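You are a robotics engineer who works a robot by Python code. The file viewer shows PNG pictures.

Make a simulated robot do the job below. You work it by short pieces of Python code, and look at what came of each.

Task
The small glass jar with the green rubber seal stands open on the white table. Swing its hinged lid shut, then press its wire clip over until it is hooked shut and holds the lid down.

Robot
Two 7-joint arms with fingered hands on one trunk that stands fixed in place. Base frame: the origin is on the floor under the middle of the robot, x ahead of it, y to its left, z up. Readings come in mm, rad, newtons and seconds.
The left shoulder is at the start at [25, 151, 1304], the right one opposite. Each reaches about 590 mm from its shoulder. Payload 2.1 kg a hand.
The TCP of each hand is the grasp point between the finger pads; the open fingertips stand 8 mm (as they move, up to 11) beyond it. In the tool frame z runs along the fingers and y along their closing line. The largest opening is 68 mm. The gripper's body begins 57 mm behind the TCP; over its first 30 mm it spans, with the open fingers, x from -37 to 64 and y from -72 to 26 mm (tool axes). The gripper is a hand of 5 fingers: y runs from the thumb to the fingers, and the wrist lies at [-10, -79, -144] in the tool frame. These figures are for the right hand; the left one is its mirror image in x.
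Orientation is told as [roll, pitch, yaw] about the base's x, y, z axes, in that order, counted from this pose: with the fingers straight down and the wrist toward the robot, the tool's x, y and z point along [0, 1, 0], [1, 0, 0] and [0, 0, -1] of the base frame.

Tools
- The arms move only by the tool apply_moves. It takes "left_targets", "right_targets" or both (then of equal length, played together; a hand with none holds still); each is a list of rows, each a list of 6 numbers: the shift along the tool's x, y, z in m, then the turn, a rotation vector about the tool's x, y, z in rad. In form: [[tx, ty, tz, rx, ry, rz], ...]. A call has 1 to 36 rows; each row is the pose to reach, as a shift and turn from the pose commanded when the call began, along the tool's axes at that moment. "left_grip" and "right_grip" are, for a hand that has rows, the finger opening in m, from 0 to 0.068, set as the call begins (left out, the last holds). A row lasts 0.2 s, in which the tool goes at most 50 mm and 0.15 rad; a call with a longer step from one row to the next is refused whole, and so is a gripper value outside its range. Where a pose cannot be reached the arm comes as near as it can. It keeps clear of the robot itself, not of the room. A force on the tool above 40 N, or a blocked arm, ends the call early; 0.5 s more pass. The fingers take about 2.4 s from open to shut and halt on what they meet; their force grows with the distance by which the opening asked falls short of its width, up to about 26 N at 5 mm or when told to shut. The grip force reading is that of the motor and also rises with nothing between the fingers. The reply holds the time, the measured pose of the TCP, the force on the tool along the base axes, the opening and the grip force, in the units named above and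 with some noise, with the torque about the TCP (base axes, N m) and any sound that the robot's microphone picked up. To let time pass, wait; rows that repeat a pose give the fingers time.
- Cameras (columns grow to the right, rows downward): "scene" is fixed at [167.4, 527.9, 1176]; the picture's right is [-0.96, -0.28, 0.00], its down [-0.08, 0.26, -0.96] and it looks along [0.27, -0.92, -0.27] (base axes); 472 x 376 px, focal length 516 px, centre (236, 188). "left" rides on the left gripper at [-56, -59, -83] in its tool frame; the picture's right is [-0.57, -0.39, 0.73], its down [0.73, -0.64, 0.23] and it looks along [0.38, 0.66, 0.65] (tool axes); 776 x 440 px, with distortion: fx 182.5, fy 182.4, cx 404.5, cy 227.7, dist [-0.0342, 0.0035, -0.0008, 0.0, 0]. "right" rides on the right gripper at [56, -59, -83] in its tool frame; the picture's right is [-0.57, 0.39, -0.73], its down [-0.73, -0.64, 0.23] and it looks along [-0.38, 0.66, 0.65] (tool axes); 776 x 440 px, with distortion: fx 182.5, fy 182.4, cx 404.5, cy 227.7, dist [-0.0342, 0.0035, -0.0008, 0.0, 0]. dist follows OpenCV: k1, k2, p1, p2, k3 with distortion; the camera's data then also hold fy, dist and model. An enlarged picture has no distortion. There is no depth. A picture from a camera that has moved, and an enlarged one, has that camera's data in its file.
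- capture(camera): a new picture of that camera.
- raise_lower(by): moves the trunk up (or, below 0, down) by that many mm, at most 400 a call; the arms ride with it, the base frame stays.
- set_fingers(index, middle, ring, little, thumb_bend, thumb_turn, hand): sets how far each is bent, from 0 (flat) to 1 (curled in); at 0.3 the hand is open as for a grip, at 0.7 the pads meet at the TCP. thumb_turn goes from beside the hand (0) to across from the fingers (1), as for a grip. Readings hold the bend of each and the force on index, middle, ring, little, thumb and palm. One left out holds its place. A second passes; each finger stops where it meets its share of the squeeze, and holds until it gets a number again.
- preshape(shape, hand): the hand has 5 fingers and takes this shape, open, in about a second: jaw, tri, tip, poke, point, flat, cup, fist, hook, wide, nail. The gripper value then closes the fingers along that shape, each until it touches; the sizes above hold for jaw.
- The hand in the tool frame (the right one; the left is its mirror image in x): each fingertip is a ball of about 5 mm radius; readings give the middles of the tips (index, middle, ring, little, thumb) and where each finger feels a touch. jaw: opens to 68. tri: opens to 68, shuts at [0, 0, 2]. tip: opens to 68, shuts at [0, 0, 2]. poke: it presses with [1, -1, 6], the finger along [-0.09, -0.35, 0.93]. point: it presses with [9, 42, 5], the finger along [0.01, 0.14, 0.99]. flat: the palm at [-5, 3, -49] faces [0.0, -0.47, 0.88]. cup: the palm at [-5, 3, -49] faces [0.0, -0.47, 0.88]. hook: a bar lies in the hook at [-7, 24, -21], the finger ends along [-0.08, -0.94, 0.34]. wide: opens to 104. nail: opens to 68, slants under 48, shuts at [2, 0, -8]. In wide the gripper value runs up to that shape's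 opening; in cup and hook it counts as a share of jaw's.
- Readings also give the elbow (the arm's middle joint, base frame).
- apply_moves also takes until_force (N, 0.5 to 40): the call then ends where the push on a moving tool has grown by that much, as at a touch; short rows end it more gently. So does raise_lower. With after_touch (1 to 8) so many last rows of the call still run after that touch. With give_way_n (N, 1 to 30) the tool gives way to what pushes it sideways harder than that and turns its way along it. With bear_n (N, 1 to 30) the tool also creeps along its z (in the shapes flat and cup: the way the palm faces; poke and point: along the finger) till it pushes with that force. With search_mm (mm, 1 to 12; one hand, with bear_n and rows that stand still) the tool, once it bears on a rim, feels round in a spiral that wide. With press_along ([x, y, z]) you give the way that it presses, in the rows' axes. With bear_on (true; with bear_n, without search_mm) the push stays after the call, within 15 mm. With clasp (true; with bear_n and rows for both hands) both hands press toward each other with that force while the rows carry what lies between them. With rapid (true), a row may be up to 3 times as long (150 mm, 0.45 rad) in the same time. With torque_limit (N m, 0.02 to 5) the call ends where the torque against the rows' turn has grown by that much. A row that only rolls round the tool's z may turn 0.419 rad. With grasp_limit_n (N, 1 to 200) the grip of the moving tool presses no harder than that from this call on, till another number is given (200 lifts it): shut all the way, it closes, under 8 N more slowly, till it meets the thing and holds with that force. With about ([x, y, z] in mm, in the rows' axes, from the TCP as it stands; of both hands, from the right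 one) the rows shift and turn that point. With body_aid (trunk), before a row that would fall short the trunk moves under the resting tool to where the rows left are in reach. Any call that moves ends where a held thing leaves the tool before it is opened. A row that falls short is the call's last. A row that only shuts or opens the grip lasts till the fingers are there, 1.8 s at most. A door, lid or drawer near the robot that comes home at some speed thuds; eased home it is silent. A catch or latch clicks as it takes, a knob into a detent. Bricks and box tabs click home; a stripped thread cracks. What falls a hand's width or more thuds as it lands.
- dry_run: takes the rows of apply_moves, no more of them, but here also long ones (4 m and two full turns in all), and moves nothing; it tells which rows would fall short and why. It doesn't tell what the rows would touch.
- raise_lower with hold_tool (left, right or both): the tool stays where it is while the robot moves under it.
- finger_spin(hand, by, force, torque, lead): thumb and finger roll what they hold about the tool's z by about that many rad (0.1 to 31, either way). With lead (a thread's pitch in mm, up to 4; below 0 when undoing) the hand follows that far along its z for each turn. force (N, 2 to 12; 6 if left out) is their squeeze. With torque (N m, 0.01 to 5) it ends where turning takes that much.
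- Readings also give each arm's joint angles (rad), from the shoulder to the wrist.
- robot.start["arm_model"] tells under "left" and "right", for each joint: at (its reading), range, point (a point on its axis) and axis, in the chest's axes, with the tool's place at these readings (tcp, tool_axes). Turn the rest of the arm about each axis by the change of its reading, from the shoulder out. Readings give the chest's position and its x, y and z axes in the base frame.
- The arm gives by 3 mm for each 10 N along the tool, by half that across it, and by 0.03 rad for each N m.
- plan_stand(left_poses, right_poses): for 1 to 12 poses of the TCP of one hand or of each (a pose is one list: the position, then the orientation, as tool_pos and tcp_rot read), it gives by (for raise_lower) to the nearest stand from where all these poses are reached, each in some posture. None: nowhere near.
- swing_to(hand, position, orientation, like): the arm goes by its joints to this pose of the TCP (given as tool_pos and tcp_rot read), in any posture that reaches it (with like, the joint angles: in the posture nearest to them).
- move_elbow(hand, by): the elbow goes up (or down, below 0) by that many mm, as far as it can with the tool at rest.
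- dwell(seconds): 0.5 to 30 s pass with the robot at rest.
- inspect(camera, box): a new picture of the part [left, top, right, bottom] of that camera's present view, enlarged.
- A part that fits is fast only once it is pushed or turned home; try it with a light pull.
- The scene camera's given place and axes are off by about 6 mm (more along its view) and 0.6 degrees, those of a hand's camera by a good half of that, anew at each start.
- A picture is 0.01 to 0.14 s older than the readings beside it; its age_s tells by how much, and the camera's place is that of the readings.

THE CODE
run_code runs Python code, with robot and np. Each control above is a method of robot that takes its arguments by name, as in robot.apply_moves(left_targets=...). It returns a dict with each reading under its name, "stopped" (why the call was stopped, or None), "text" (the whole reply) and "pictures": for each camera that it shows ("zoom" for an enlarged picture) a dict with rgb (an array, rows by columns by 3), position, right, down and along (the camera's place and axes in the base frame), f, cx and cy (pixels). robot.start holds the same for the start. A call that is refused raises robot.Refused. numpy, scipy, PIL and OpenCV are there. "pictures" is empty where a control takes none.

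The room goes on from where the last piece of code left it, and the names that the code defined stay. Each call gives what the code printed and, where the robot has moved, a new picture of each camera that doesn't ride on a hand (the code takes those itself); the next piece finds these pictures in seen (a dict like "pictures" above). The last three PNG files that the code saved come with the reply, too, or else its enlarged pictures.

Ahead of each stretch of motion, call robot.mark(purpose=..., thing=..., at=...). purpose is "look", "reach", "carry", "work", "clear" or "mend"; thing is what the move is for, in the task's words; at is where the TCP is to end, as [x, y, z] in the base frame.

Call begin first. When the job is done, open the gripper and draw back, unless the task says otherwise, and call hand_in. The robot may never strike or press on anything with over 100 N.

Request:
begin()

```text
The code runs in /workdir/runs/start0.
clock: 0.0
left_tool_pos: [298.7, 30.1, 1118.8]
left_tcp_rot: [0.001, 0.002, 0.001]
left_wrist_force: [-0.2, 0.1, 0.4]
left_wrist_torque: [-0.03, -0.03, -0.03]
left_gripper_width: 67.9
left_grip_force: 0.1
left_shape: jaw
left_bend: [0.3, 0.3, 0.3, 0.3, 0.3, 0.97]
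left_finger forces: [0.0, 0.0, 0.0, 0.0, 0.1, 0.0]
left_fingertips: [[-4.3, 38.2, 2.5], [7.0, 39.6, 2.9], [18.0, 39.5, 0.0], [28.3, 36.8, -13.7], [0.7, -38.6, 1.7]]
left_joint angles: [0.337, -0.098, -0.531, 2.269, -0.274, -2.009, 0.365]
left_elbow: [113.6, 117.0, 1106.2]
right_tool_pos: [284.6, -204.2, 1093.0]
right_tcp_rot: [0.001, 0.002, 0.0]
right_wrist_force: [0.1, 0.6, -0.2]
right_wrist_torque: [-0.01, 0.01, -0.03]
right_gripper_width: 67.8
right_grip_force: 0.0
right_shape: jaw
right_bend: [0.3, 0.3, 0.3, 0.3, 0.3, 0.97]
right_finger forces: [0.1, 0.0, 0.0, 0.0, 0.0, 0.1]
right_fingertips: [[3.8, 37.8, 1.2], [-6.9, 38.1, 2.9], [-18.6, 38.3, 0.3], [-27.7, 36.8, -11.8], [-0.1, -39.0, 1.0]]
right_joint angles: [-0.014, 0.731, 0.031, 2.416, 0.567, -1.593, 0.504]
right_elbow: [43.2, -297.6, 1141.9]
trunk travel left (down, up): [-543.0, 361.0]
chest position: [8.7, -1.8, 1304.3]
chest axes: [[0.9997, 0.0, -0.026], [0.0, 1.0, 0.0014], [0.026, -0.0014, 0.9997]]
at 0 s; pictures: scene
```

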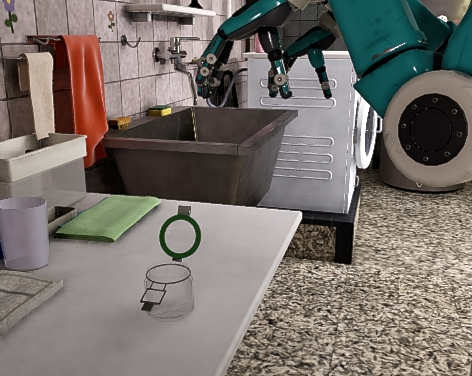

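```python
from PIL import Image
import numpy as np
print(robot.start.keys())
print(robot.start['arm_model'])
def save(p,name,scale=1):
    im=Image.fromarray(np.asarray(p['rgb']).astype(np.uint8))
    if scale!=1: im=im.resize((int(im.width*scale),int(im.height*scale)),Image.LANCZOS)
    im.save(name)
z=robot.inspect(camera='scene',box=[110,195,240,325]); 
print(z['text'])
for k,p in z['pictures'].items():
    print(k,{a:b for a,b in p.items() if a!='rgb'},p['rgb'].shape)
z0=z['pictures']['zoom']; save(z0,'z0.png')
l0=robot.capture(camera='left')['pictures']['left']; save(l0,'l0.png',2)
r0=robot.capture(camera='right')['pictures']['right']; save(r0,'r0.png',2)
print({a:b for a,b in l0.items() if a!='rgb'})
print({a:b for a,b in r0.items() if a!='rgb'})
```

```text
dict_keys(['stopped', 'text', 'clock', 'left_tool_pos', 'left_tcp_rot', 'left_wrist_force', 'left_wrist_torque', 'left_gripper_width', 'left_grip_force', 'left_shape', 'left_bend', 'left_finger forces', 'left_fingertips', 'left_joint angles', 'left_elbow', 'right_tool_pos', 'right_tcp_rot', 'right_wrist_force', 'right_wrist_torque', 'right_gripper_width', 'right_grip_force', 'right_shape', 'right_bend', 'right_finger forces', 'right_fingertips', 'right_joint angles', 'right_elbow', 'trunk travel left (down, up)', 'chest position', 'chest axes', 'pictures', 'arm_model'])
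{'left': {'at': [0.33685, -0.09826, -0.53128, 2.2691, -0.27471, -2.00887, 0.3653], 'range': [[-1.15192, 2.96706], [-0.40143, 2.56563], [-2.56563, 2.56563], [0.03491, 2.51327], [-2.86234, 2.86234], [-2.00713, 2.00713], [-3.00197, 3.00197]], 'point': [[16.5, 93.5, 0.1], [16.5, 152.7, 0.0], [38.2, 146.2, -61.5], [109.1, 118.2, -196.5], [154.1, 87.3, -153.8], [208.5, 43.1, -35.9], [242.8, 43.1, -78.9]], 'axis': [[0.0, -1.0, 0.0014], [0.9429, 0.0004, 0.333], [-0.3314, 0.0994, 0.9382], [-0.506, -0.8581, -0.0878], [-0.3968, 0.322, -0.8596], [-0.2793, -0.9344, -0.2211], [-0.6235, 0.0014, 0.7818]], 'slides': [False, False, False, False, False, False, False], 'tcp': [291.7, 33.0, -177.5], 'tool_axes': [[0.0, 1.0, -0.0018], [0.9996, 0.0001, 0.0275], [0.0275, -0.0018, -0.9996]]}, 'right': {'at': [-0.01344, 0.73164, 0.03229, 2.41588, 0.56793, -1.59418, 0.50405], 'range': [[-1.15192, 2.96706], [-0.40143, 2.56563], [-2.56563, 2.56563], [0.03491, 2.51327], [-2.86234, 2.86234], [-2.00713, 2.00713], [-3.00197, 3.00197]], 'point': [[16.5, -89.9, 0.3], [16.5, -149.0, 0.4], [16.0, -192.9, -48.3], [40.1, -295.8, -161.6], [102.1, -276.2, -137.6], [193.9, -209.8, -60.4], [228.2, -209.9, -103.4]], 'axis': [[0.0, -1.0, 0.0014], [-0.9999, 0.0001, 0.0107], [-0.008, -0.6691, -0.7431], [-0.0251, -0.7427, 0.6691], [0.6694, 0.4847, 0.5631], [0.3782, -0.8746, 0.3032], [0.6236, -0.0013, -0.7817]], 'slides': [False, False, False, False, False, False, False], 'tcp': [277.0, -200.1, -202.0], 'tool_axes': [[-0.0008, 1.0, -0.0023], [0.9996, 0.0009, 0.0276], [0.0276, -0.0023, -0.9996]]}}
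2.89 times; it has an f, cx and cy of its own
zoom {'position': array([ 167.4,  527.9, 1176. ]), 'right': array([-0.9598, -0.2807,  0.    ]), 'down': array([-0.0766,  0.2621, -0.962 ]), 'along': array([ 0.27  , -0.9233, -0.2731]), 'f': 1494.0, 'cx': 412.4, 'cy': -20.2, 'age_s': 0.101} (376, 472, 3)
{'position': array([ 239.2,  -26.2, 1200.5]), 'right': array([-0.388 , -0.5645, -0.7286]), 'down': array([-0.6406,  0.7334, -0.2272]), 'along': array([ 0.6626,  0.3786, -0.6463]), 'f': 182.5, 'cx': 404.5, 'cy': 227.7, 'fy': 182.4, 'dist': array([-0.0342,  0.0035, -0.0008,  0.    ,  0.    ]), 'model': 'radial', 'age_s': 0.031}
{'position': array([ 223. , -147.6, 1176.4]), 'right': array([ 0.3885, -0.5663,  0.7268]), 'down': array([-0.6405, -0.733 , -0.2289]), 'along': array([ 0.6624, -0.3767, -0.6475]), 'f': 182.5, 'cx': 404.5, 'cy': 227.7, 'fy': 182.4, 'dist': array([-0.0342,  0.0035, -0.0008,  0.    ,  0.    ]), 'model': 'radial', 'age_s': 0.022}
at 0 s; pictures: z0.png, l0.png, r0.png
```

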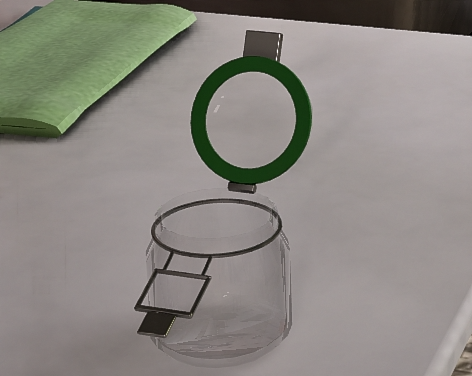

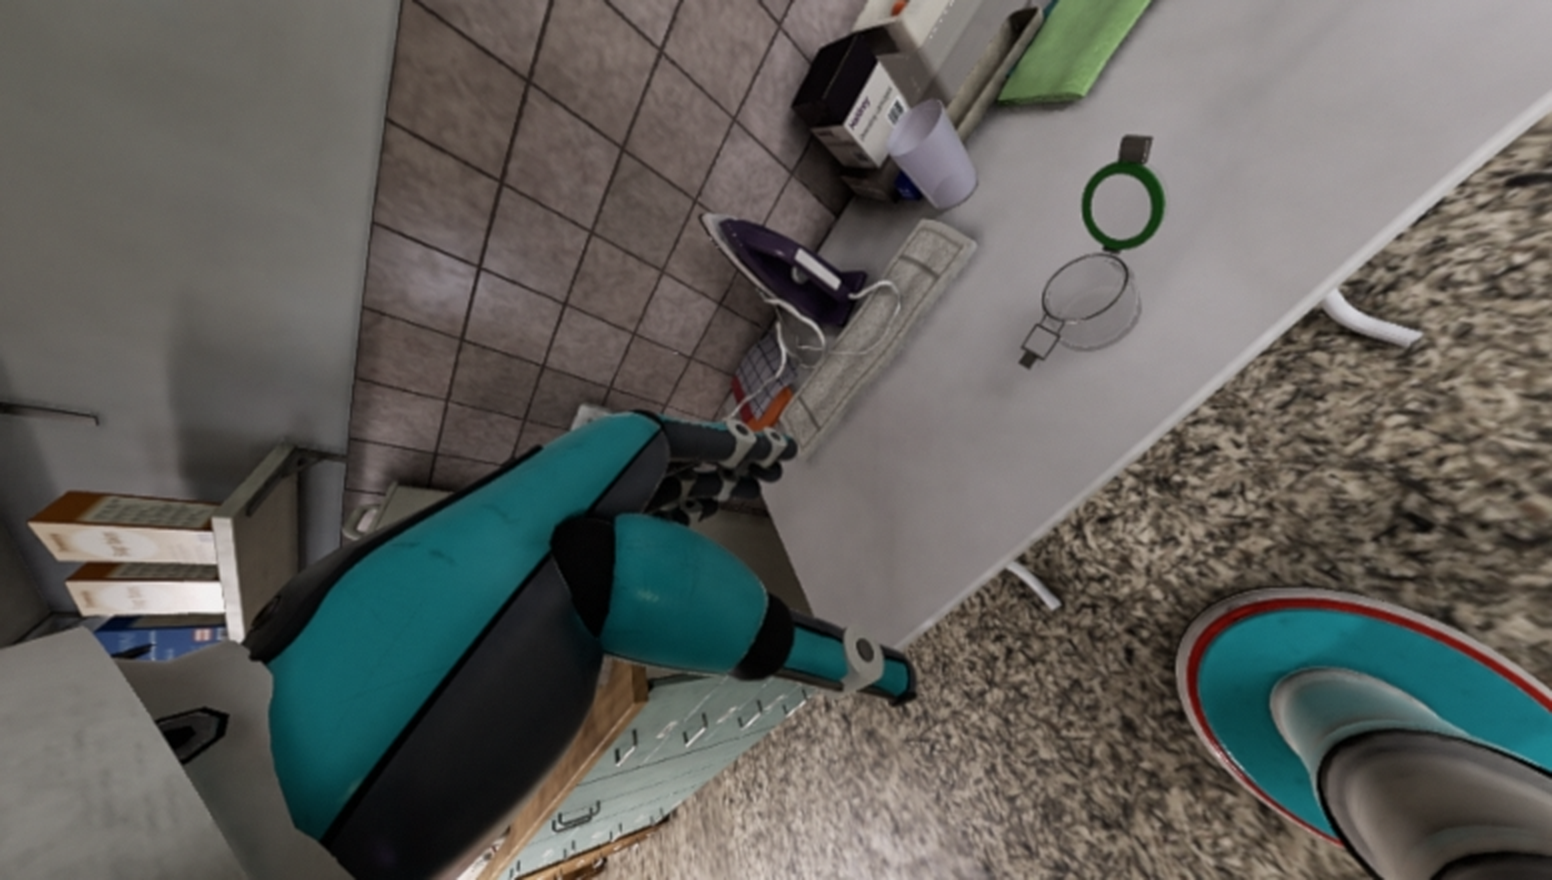

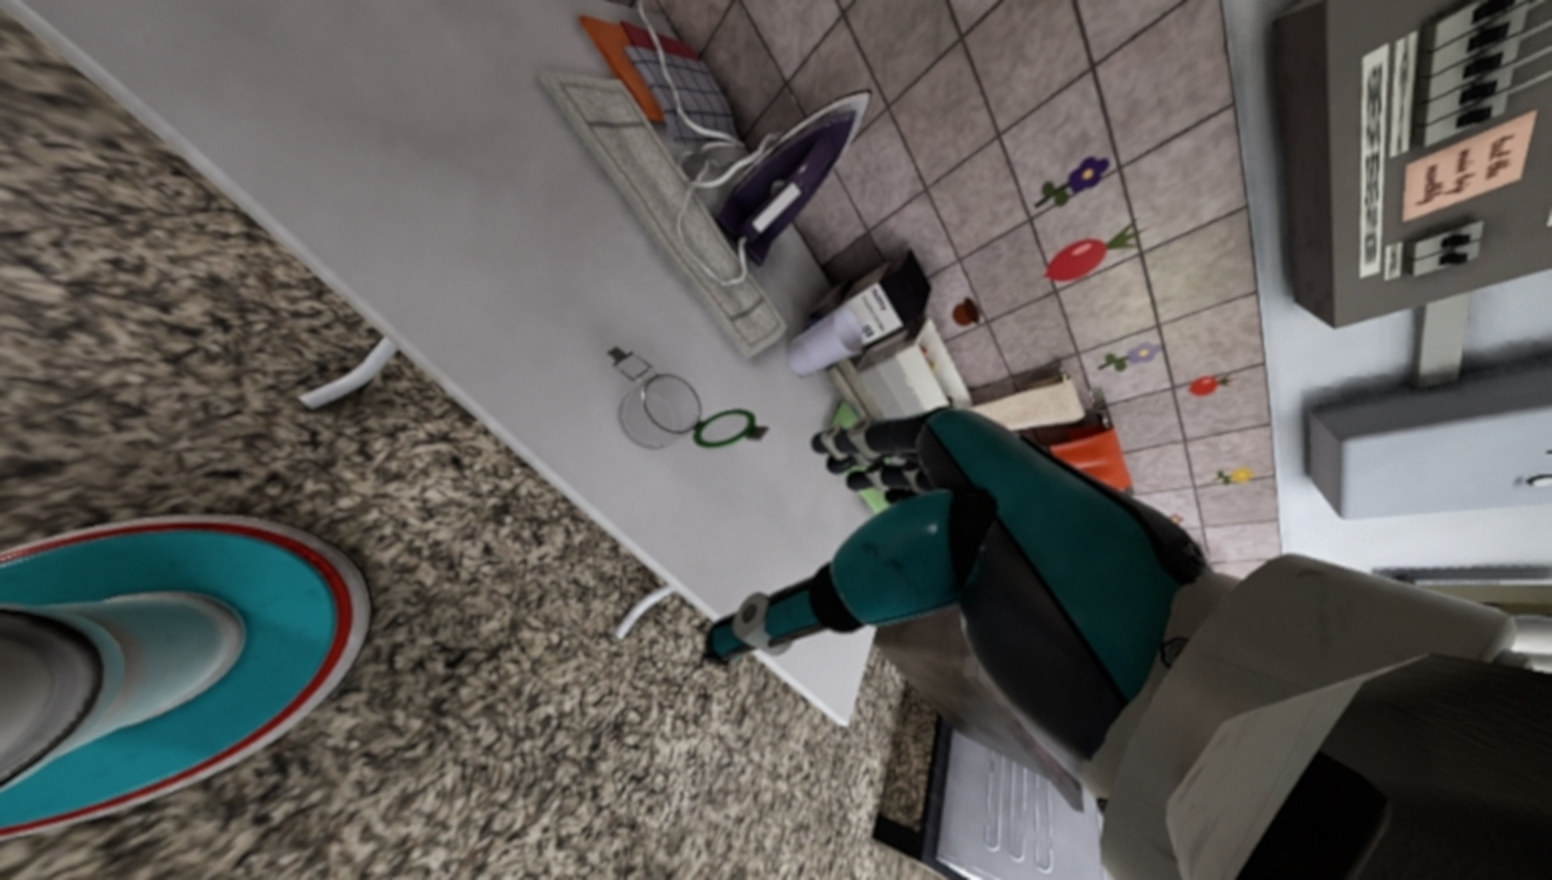

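```python
def insp(cam,box,name,scale=2):
    z=robot.inspect(camera=cam,box=box); p=z['pictures']['zoom']; save(p,name,scale)
    print(name,z['text'],p['rgb'].shape,{a:b for a,b in p.items() if a!='rgb'})
    return p
zs1=insp('scene',[128,257,207,320],'zs1.png',3)
zl1=insp('left',[495,60,615,190],'zl1.png')
zr1=insp('right',[290,160,400,235],'zr1.png')
```

```text
zs1.png 5.97 times; it has an f, cx and cy of its own (376, 472, 3) {'position': array([ 167.4,  527.9, 1176. ]), 'right': array([-0.9598, -0.2807,  0.    ]), 'down': array([-0.0766,  0.2621, -0.962 ]), 'along': array([ 0.27  , -0.9233, -0.2731]), 'f': 3082.8, 'cx': 644.8, 'cy': -411.8, 'age_s': 0.101}
zl1.png 3.15 times; it has an f, cx and cy of its own (443, 776, 3) {'position': array([ 239.2,  -26.2, 1200.5]), 'right': array([-0.388 , -0.5645, -0.7286]), 'down': array([-0.6406,  0.7334, -0.2272]), 'along': array([ 0.6626,  0.3786, -0.6463]), 'f': 575.3, 'cx': -109.6, 'cy': 562.3, 'age_s': 0.031}
zr1.png 5.80 times; it has an f, cx and cy of its own (443, 776, 3) {'position': array([ 223. , -147.6, 1176.4]), 'right': array([ 0.3885, -0.5663,  0.7268]), 'down': array([-0.6405, -0.733 , -0.2289]), 'along': array([ 0.6624, -0.3767, -0.6475]), 'f': 1058.3, 'cx': 738.7, 'cy': 399.0, 'age_s': 0.022}
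at 0 s; pictures: zs1.png, zl1.png, zr1.png
```

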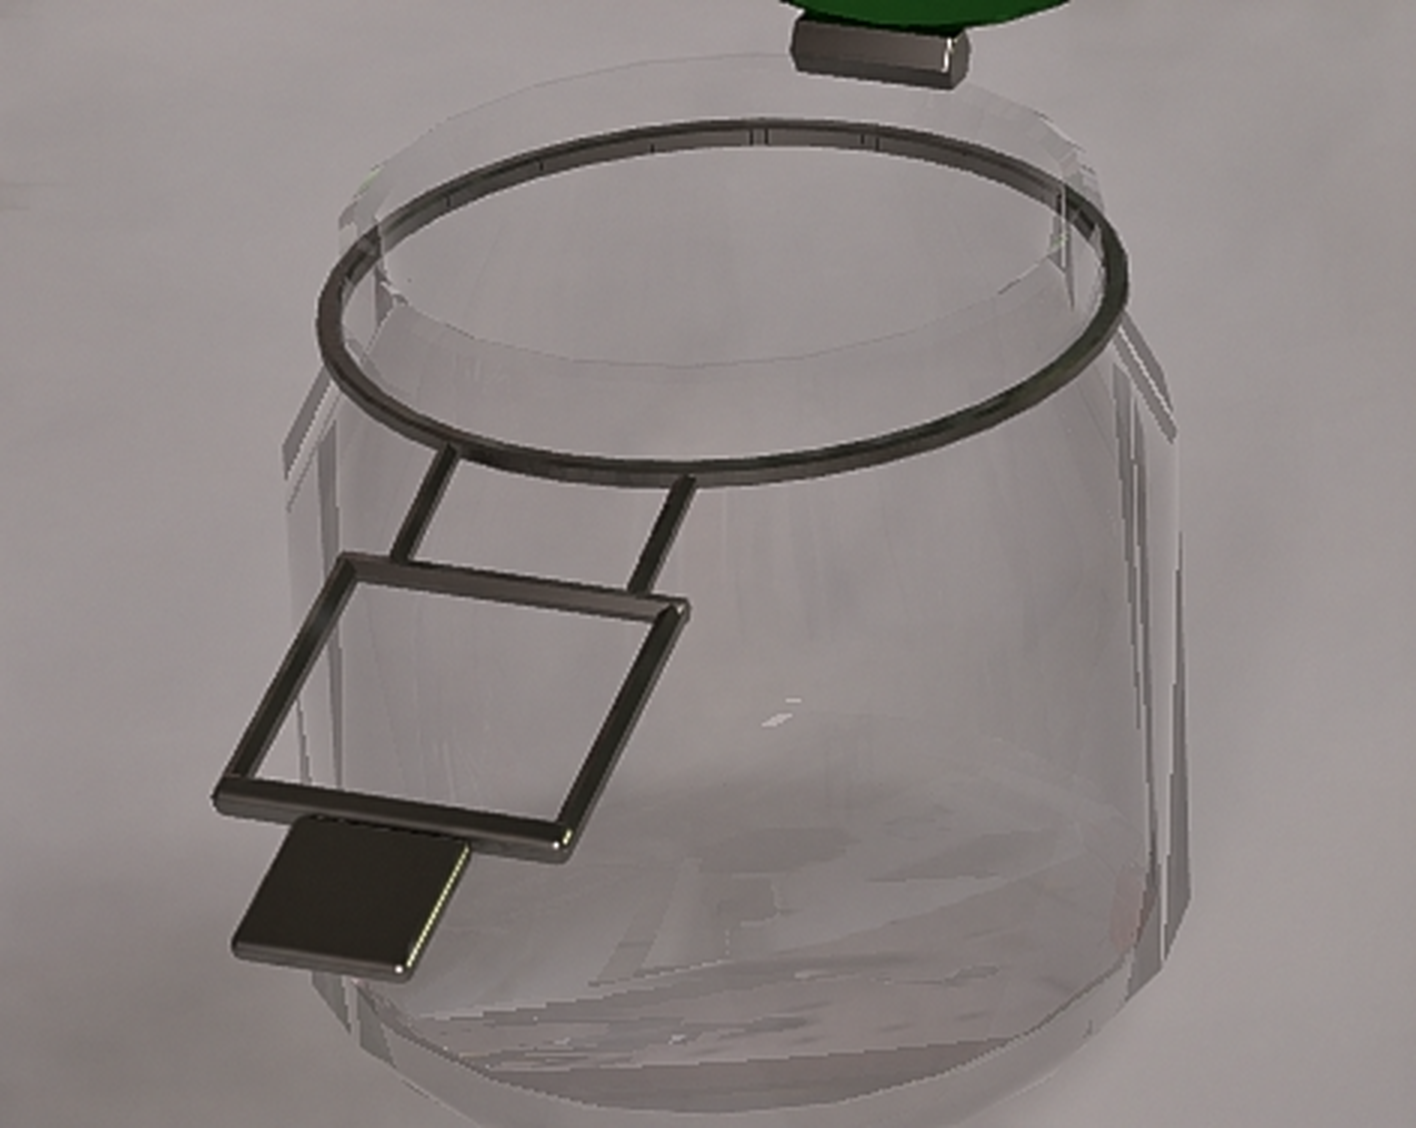

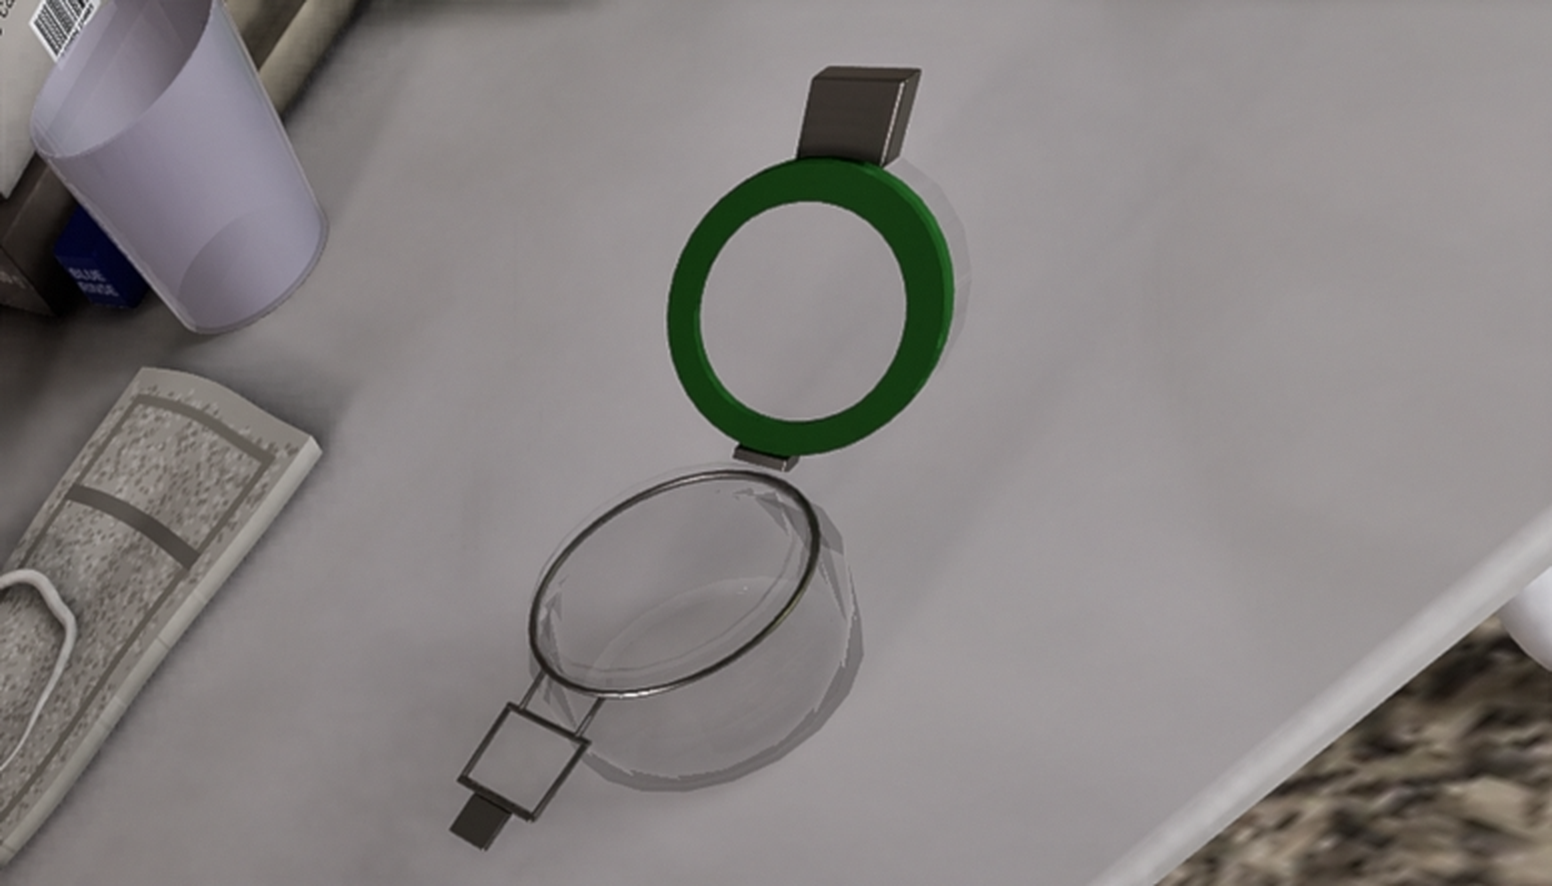

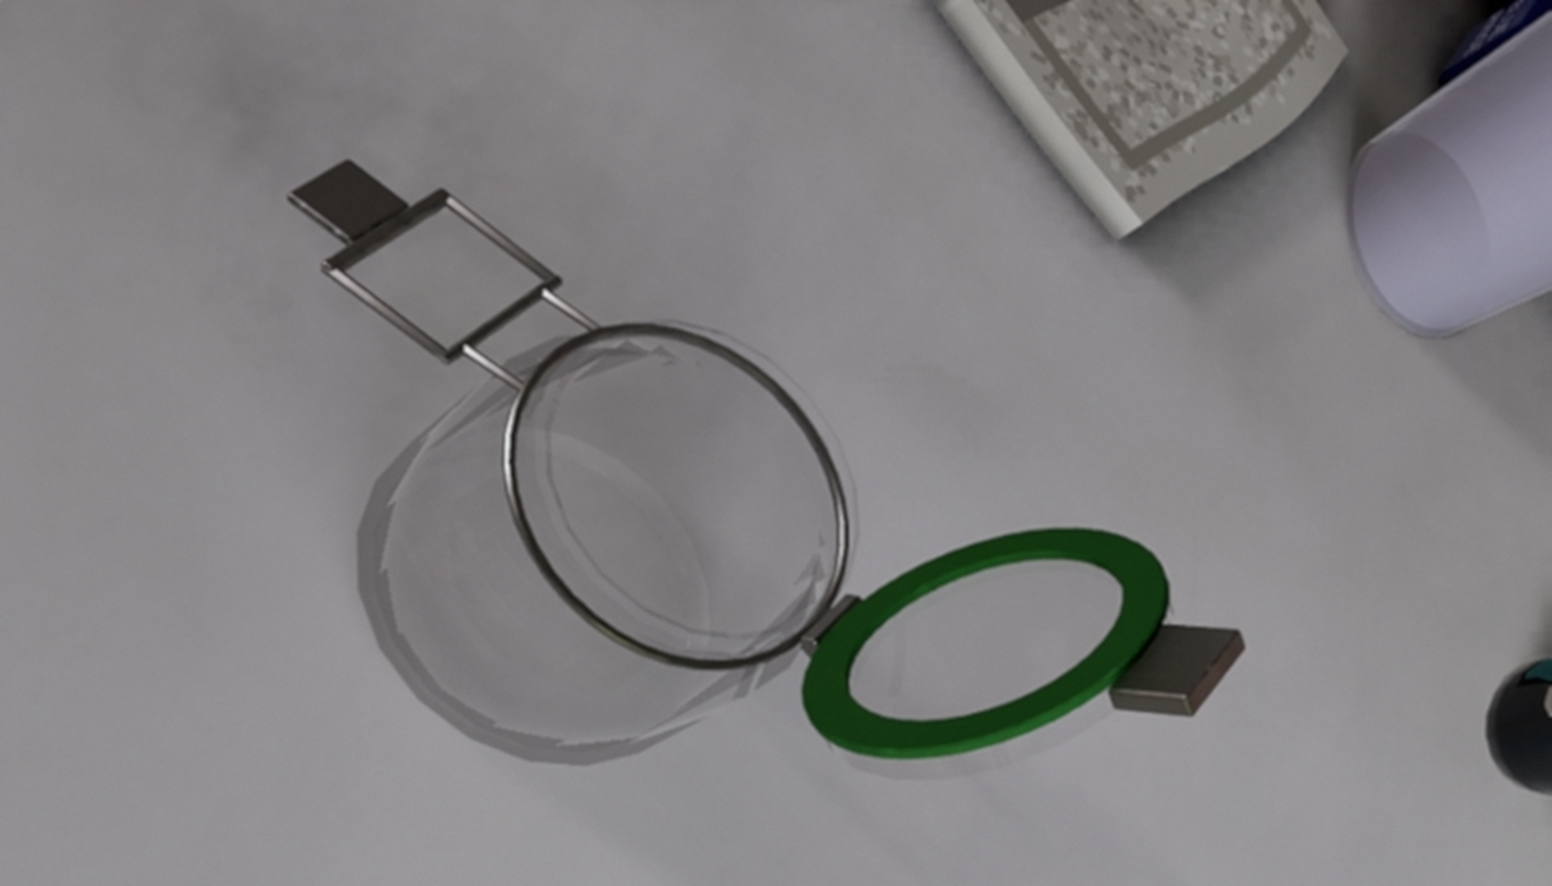

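```python
zs2=insp('scene',[140,202,219,265],'zs2.png',3)
zl2=insp('left',[500,145,560,187],'zl2.png')
zl3=insp('left',[530,62,600,130],'zl3.png')
```

```text
zs2.png 5.97 times; it has an f, cx and cy of its own (376, 472, 3) {'position': array([ 167.4,  527.9, 1176. ]), 'right': array([-0.9598, -0.2807,  0.    ]), 'down': array([-0.0766,  0.2621, -0.962 ]), 'along': array([ 0.27  , -0.9233, -0.2731]), 'f': 3082.8, 'cx': 573.2, 'cy': -83.6, 'age_s': 0.101}
zl2.png 10.07 times; it has an f, cx and cy of its own (443, 776, 3) {'position': array([ 239.2,  -26.2, 1200.5]), 'right': array([-0.388 , -0.5645, -0.7286]), 'down': array([-0.6406,  0.7334, -0.2272]), 'along': array([ 0.6626,  0.3786, -0.6463]), 'f': 1837.3, 'cx': -904.7, 'cy': 856.4, 'age_s': 0.031}
zl3.png 5.87 times; it has an f, cx and cy of its own (443, 776, 3) {'position': array([ 239.2,  -26.2, 1200.5]), 'right': array([-0.388 , -0.5645, -0.7286]), 'down': array([-0.6406,  0.7334, -0.2272]), 'along': array([ 0.6626,  0.3786, -0.6463]), 'f': 1071.2, 'cx': -598.0, 'cy': 1029.8, 'age_s': 0.031}
at 0 s; pictures: zs2.png, zl2.png, zl3.png
```

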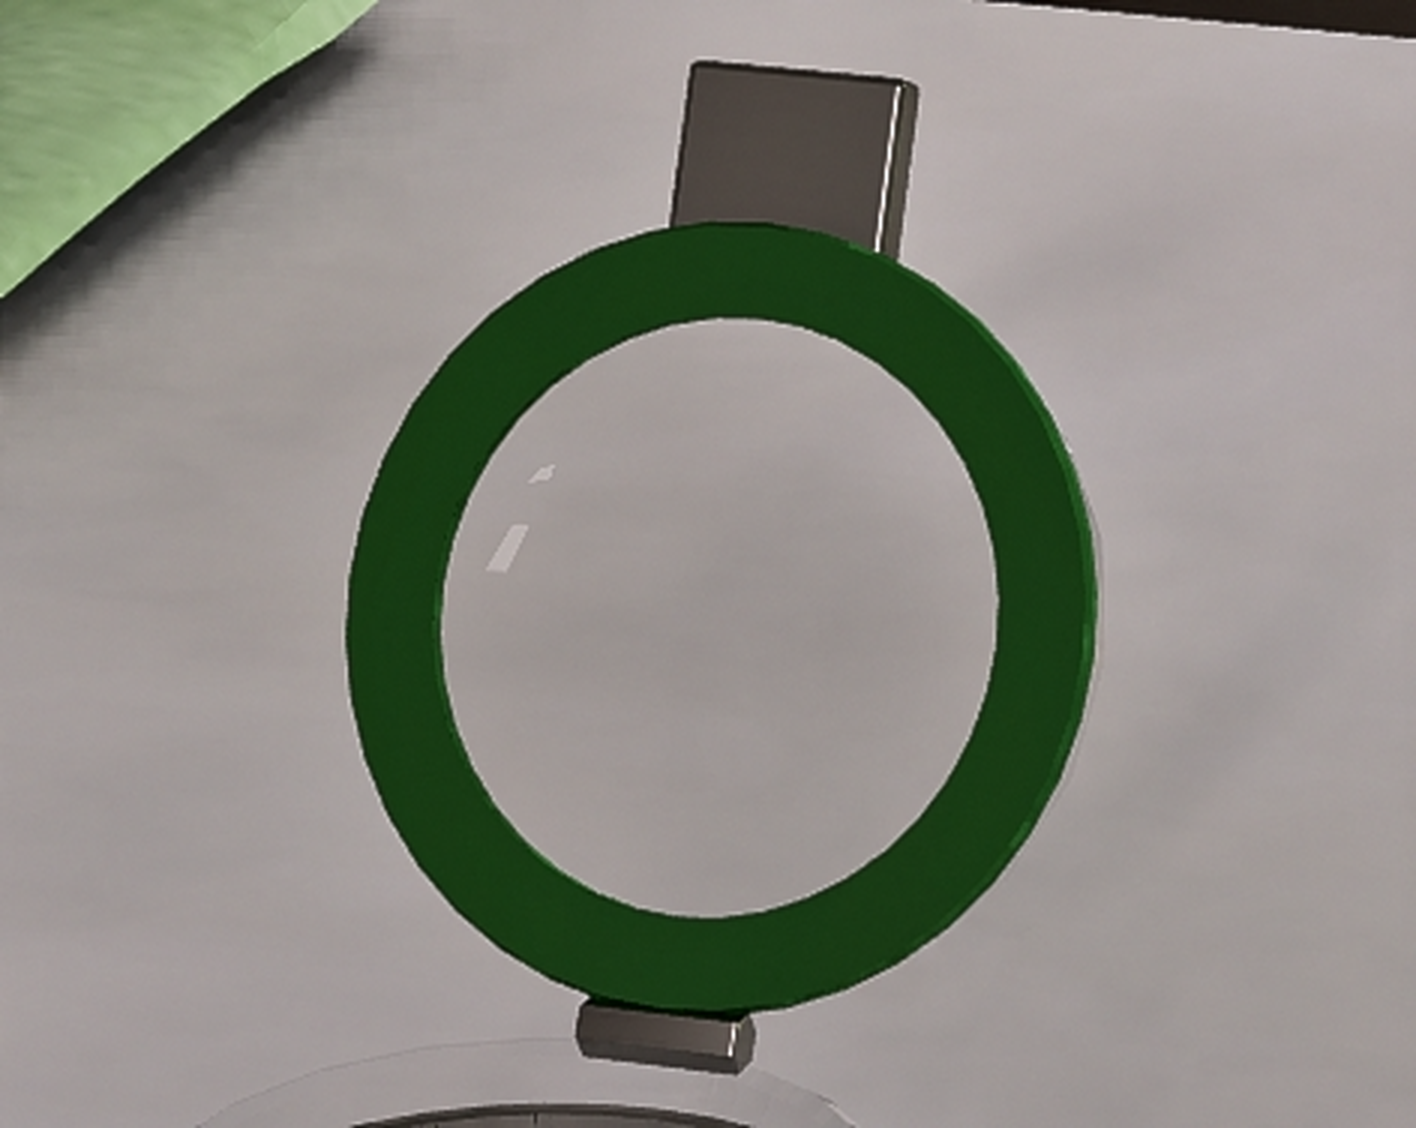

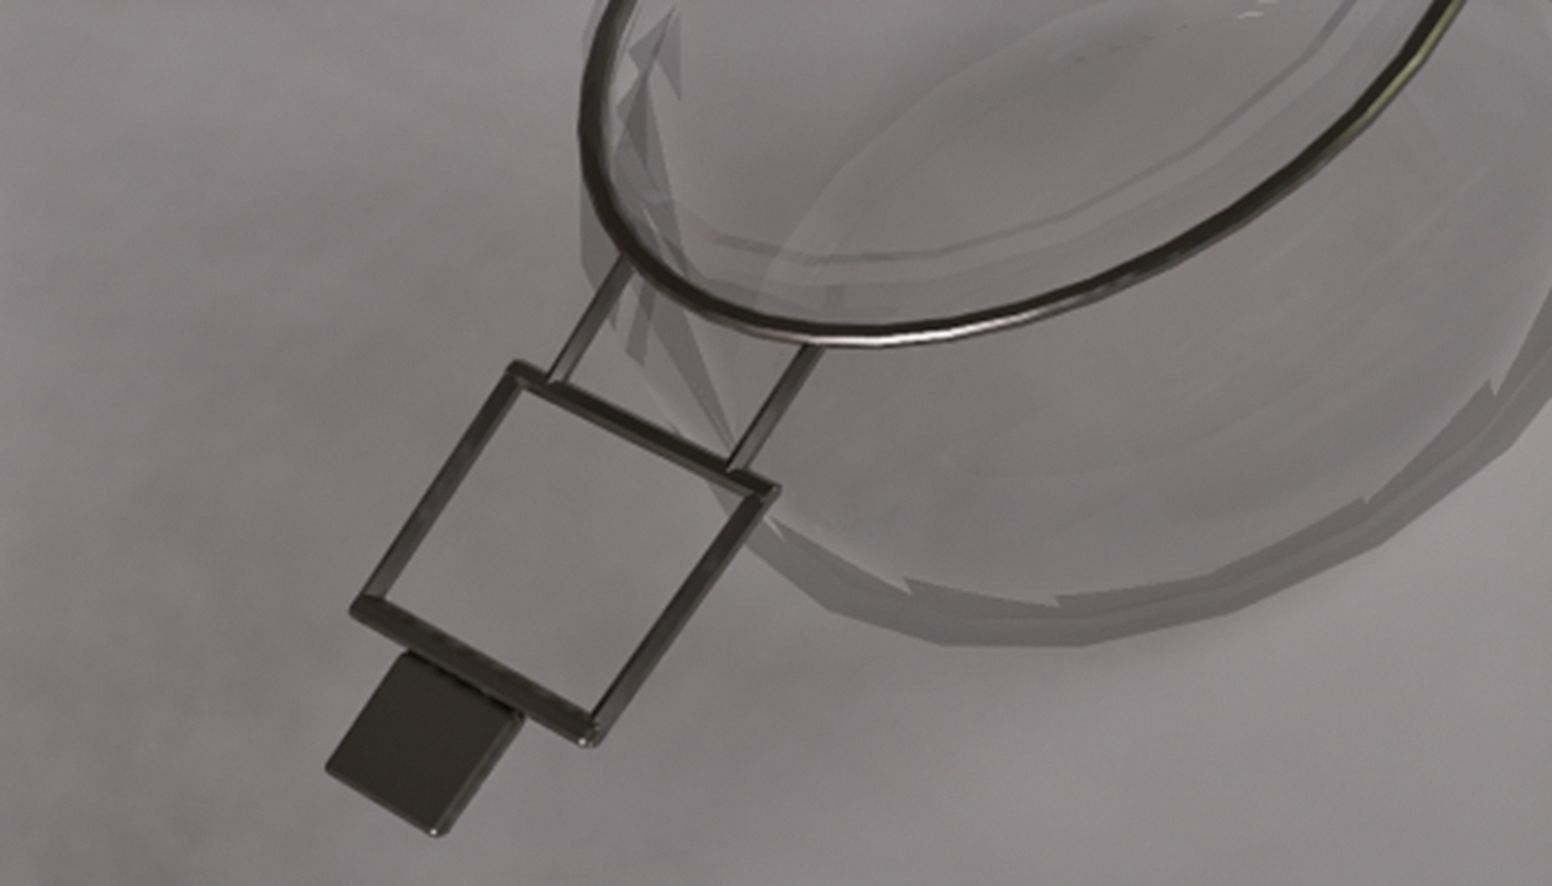

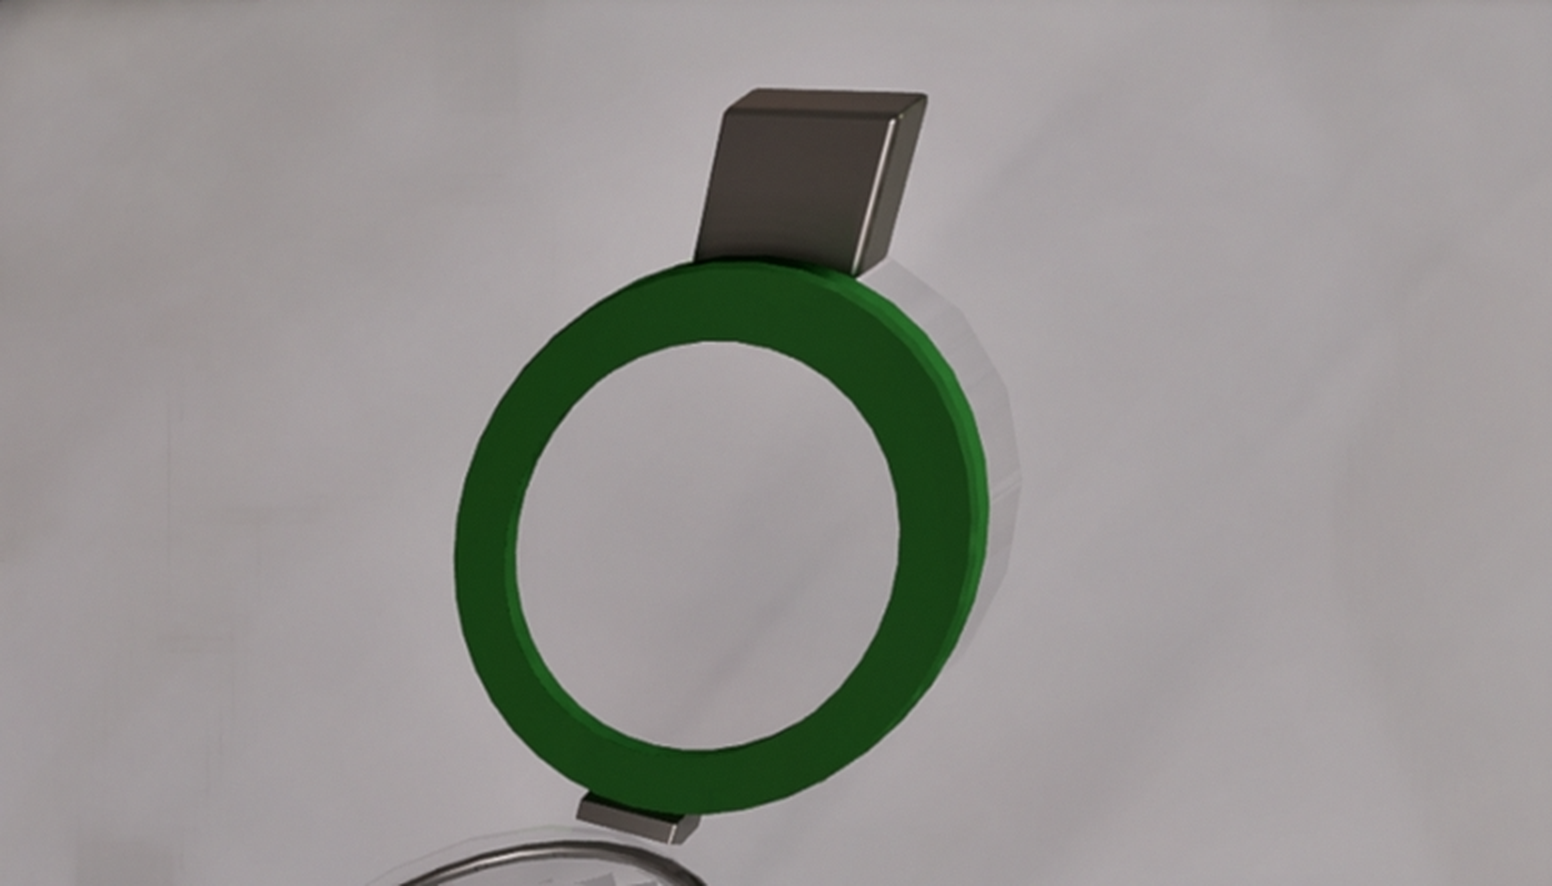

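```python
np.set_printoptions(precision=2,suppress=True,linewidth=160)
def ray(p,uv,s):
    u=(uv[0]+0.5)/s-0.5; v=(uv[1]+0.5)/s-0.5
    d=p['along']+p['right']*(u-p['cx'])/p['f']+p['down']*(v-p['cy'])/p['f']
    return np.array(p['position'],float),d/np.linalg.norm(d)
def tri(rs):
    A=np.zeros((3,3));b=np.zeros(3)
    for o,d in rs:
        M=np.eye(3)-np.outer(d,d);A+=M;b+=M@o
    x=np.linalg.solve(A,b)
    return x,np.array([np.linalg.norm(np.cross(x-o,d)) for o,d in rs])
obs={
'piv_f':[(zs1,(346,565),3),(zl2,(517,371),2),(zr1,(555,282),2)],
'piv_n':[(zs1,(678,609),3),(zl2,(770,491),2),(zr1,(448,355),2)],
'bar_f':[(zs1,(226,798),3),(zl2,(362,606),2),(zr1,(443,196),2)],
'bar_n':[(zs1,(562,845),3),(zl2,(590,735),2),(zr1,(328,266),2)],
'tab_f':[(zs1,(236,947),3),(zl2,(329,768),2),(zr1,(348,162),2)],
'tab_n':[(zs1,(402,970),3),(zl2,(438,832),2),(zr1,(290,196),2)],
'str_f':[(zs1,(458,445),3),(zl2,(632,255),2),(zr1,(600,331),2)],
'str_n':[(zs1,(690,474),3),(zl2,(820,338),2),(zr1,(526,388),2)],
'lug_f':[(zs2,(694,64),3),(zl3,(726,112),2),(zr1,(1240,630),2)],
'lug_n':[(zs2,(900,82),3),(zl3,(895,118),2),(zr1,(1188,697),2)],
'lugb_n':[(zs2,(918,86),3),(zl3,(927,95),2),(zr1,(1193,715),2)],
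'lugb_f':[(zl3,(755,90),2),(zr1,(1245,648),2)],
'hin_n':[(zs2,(742,1042),3),(zl3,(685,828),2),(zr1,(810,645),2)],
'hin_f':[(zs2,(584,1028),3),(zl3,(590,803),2),(zr1,(855,600),2)],
}
P={}
for k,v in obs.items():
    rs=[ray(*a) for a in v]
    P[k],e=tri(rs); print(k,P[k],e, tri(rs[-2:]))
```

```text
piv_f [ 493.3  -124.33  806.69] [8.25 4.32 5.86] (array([ 503.73, -126.42,  783.89]), array([0.18, 0.18]))
piv_n [ 462.6  -124.26  807.7 ] [7.74 4.63 4.86] (array([ 469.9 , -126.11,  787.97]), array([0.6, 0.6]))
bar_f [493.35 -99.95 797.38] [7.87 4.42 5.74] (array([ 504.78, -100.78,  772.94]), array([0.05, 0.05]))
bar_n [462.84 -99.75 798.33] [7.5  4.62 5.17] (array([ 472.01, -100.53,  775.21]), array([0.44, 0.44]))
tab_f [485.64 -85.64 792.48] [7.82 4.67 5.74] (array([497.46, -85.65, 766.48]), array([0.14, 0.14]))
tab_n [470.71 -85.71 792.89] [7.76 4.78 5.49] (array([481.15, -85.74, 767.78]), array([0.38, 0.38]))
str_f [ 488.5  -136.47  813.16] [7.88 4.21 5.44] (array([ 497.89, -139.02,  792.22]), array([0.03, 0.03]))
str_n [ 466.7  -136.67  813.59] [7.85 4.56 5.14] (array([ 474.89, -139.21,  792.88]), array([0.39, 0.39]))
lug_f [ 487.98 -245.28  902.76] [8.74 3.56 5.49] (array([ 491.11, -249.54,  892.62]), array([0.6, 0.6]))
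lug_n [ 466.93 -245.    903.32] [8.6  3.75 5.19] (array([ 469.47, -249.26,  893.38]), array([0.33, 0.33]))
lugb_n [ 466.44 -248.42  901.97] [8.58 3.61 5.25] (array([ 468.62, -252.54,  892.44]), array([0.46, 0.46]))
lugb_f [ 490.6  -253.07  891.36] [0.75 0.75] (array([ 490.6 , -253.07,  891.36]), array([0.75, 0.75]))
hin_n [ 469.19 -205.17  822.98] [8.19 4.18 4.98] (array([ 474.53, -209.74,  807.06]), array([0.15, 0.15]))
hin_f [ 485.11 -205.4   822.13] [8.27 4.08 5.06] (array([ 490.62, -209.78,  806.73]), array([0.03, 0.03]))
at 0 s; pictures: none, as the robot has not moved
```

```python
zs3=insp('scene',[185,30,345,115],'zs3.png',3)
zl4=insp('left',[330,190,480,370],'zl4.png')
zr4=insp('right',[330,190,480,370],'zr4.png')
```

```text
zs3.png 2.95 times; it has an f, cx and cy of its own (376, 472, 3) {'position': array([ 167.4,  527.9, 1176. ]), 'right': array([-0.96, -0.28,  0.  ]), 'down': array([-0.08,  0.26, -0.96]), 'along': array([ 0.27, -0.92, -0.27]), 'f': 1523.8, 'cx': 150.4, 'cy': 528.7, 'age_s': 0.101}
zl4.png 2.40 times; it has an f, cx and cy of its own (443, 776, 3) {'position': array([ 239.2,  -26.2, 1200.5]), 'right': array([-0.39, -0.56, -0.73]), 'down': array([-0.64,  0.73, -0.23]), 'along': array([ 0.66,  0.38, -0.65]), 'f': 437.9, 'cx': 386.7, 'cy': 90.9, 'age_s': 0.031}
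zr4.png 2.40 times; it has an f, cx and cy of its own (443, 776, 3) {'position': array([ 223. , -147.6, 1176.4]), 'right': array([ 0.39, -0.57,  0.73]), 'down': array([-0.64, -0.73, -0.23]), 'along': array([ 0.66, -0.38, -0.65]), 'f': 437.9, 'cx': 386.7, 'cy': 90.9, 'age_s': 0.022}
at 0 s; pictures: zs3.png, zl4.png, zr4.png
```

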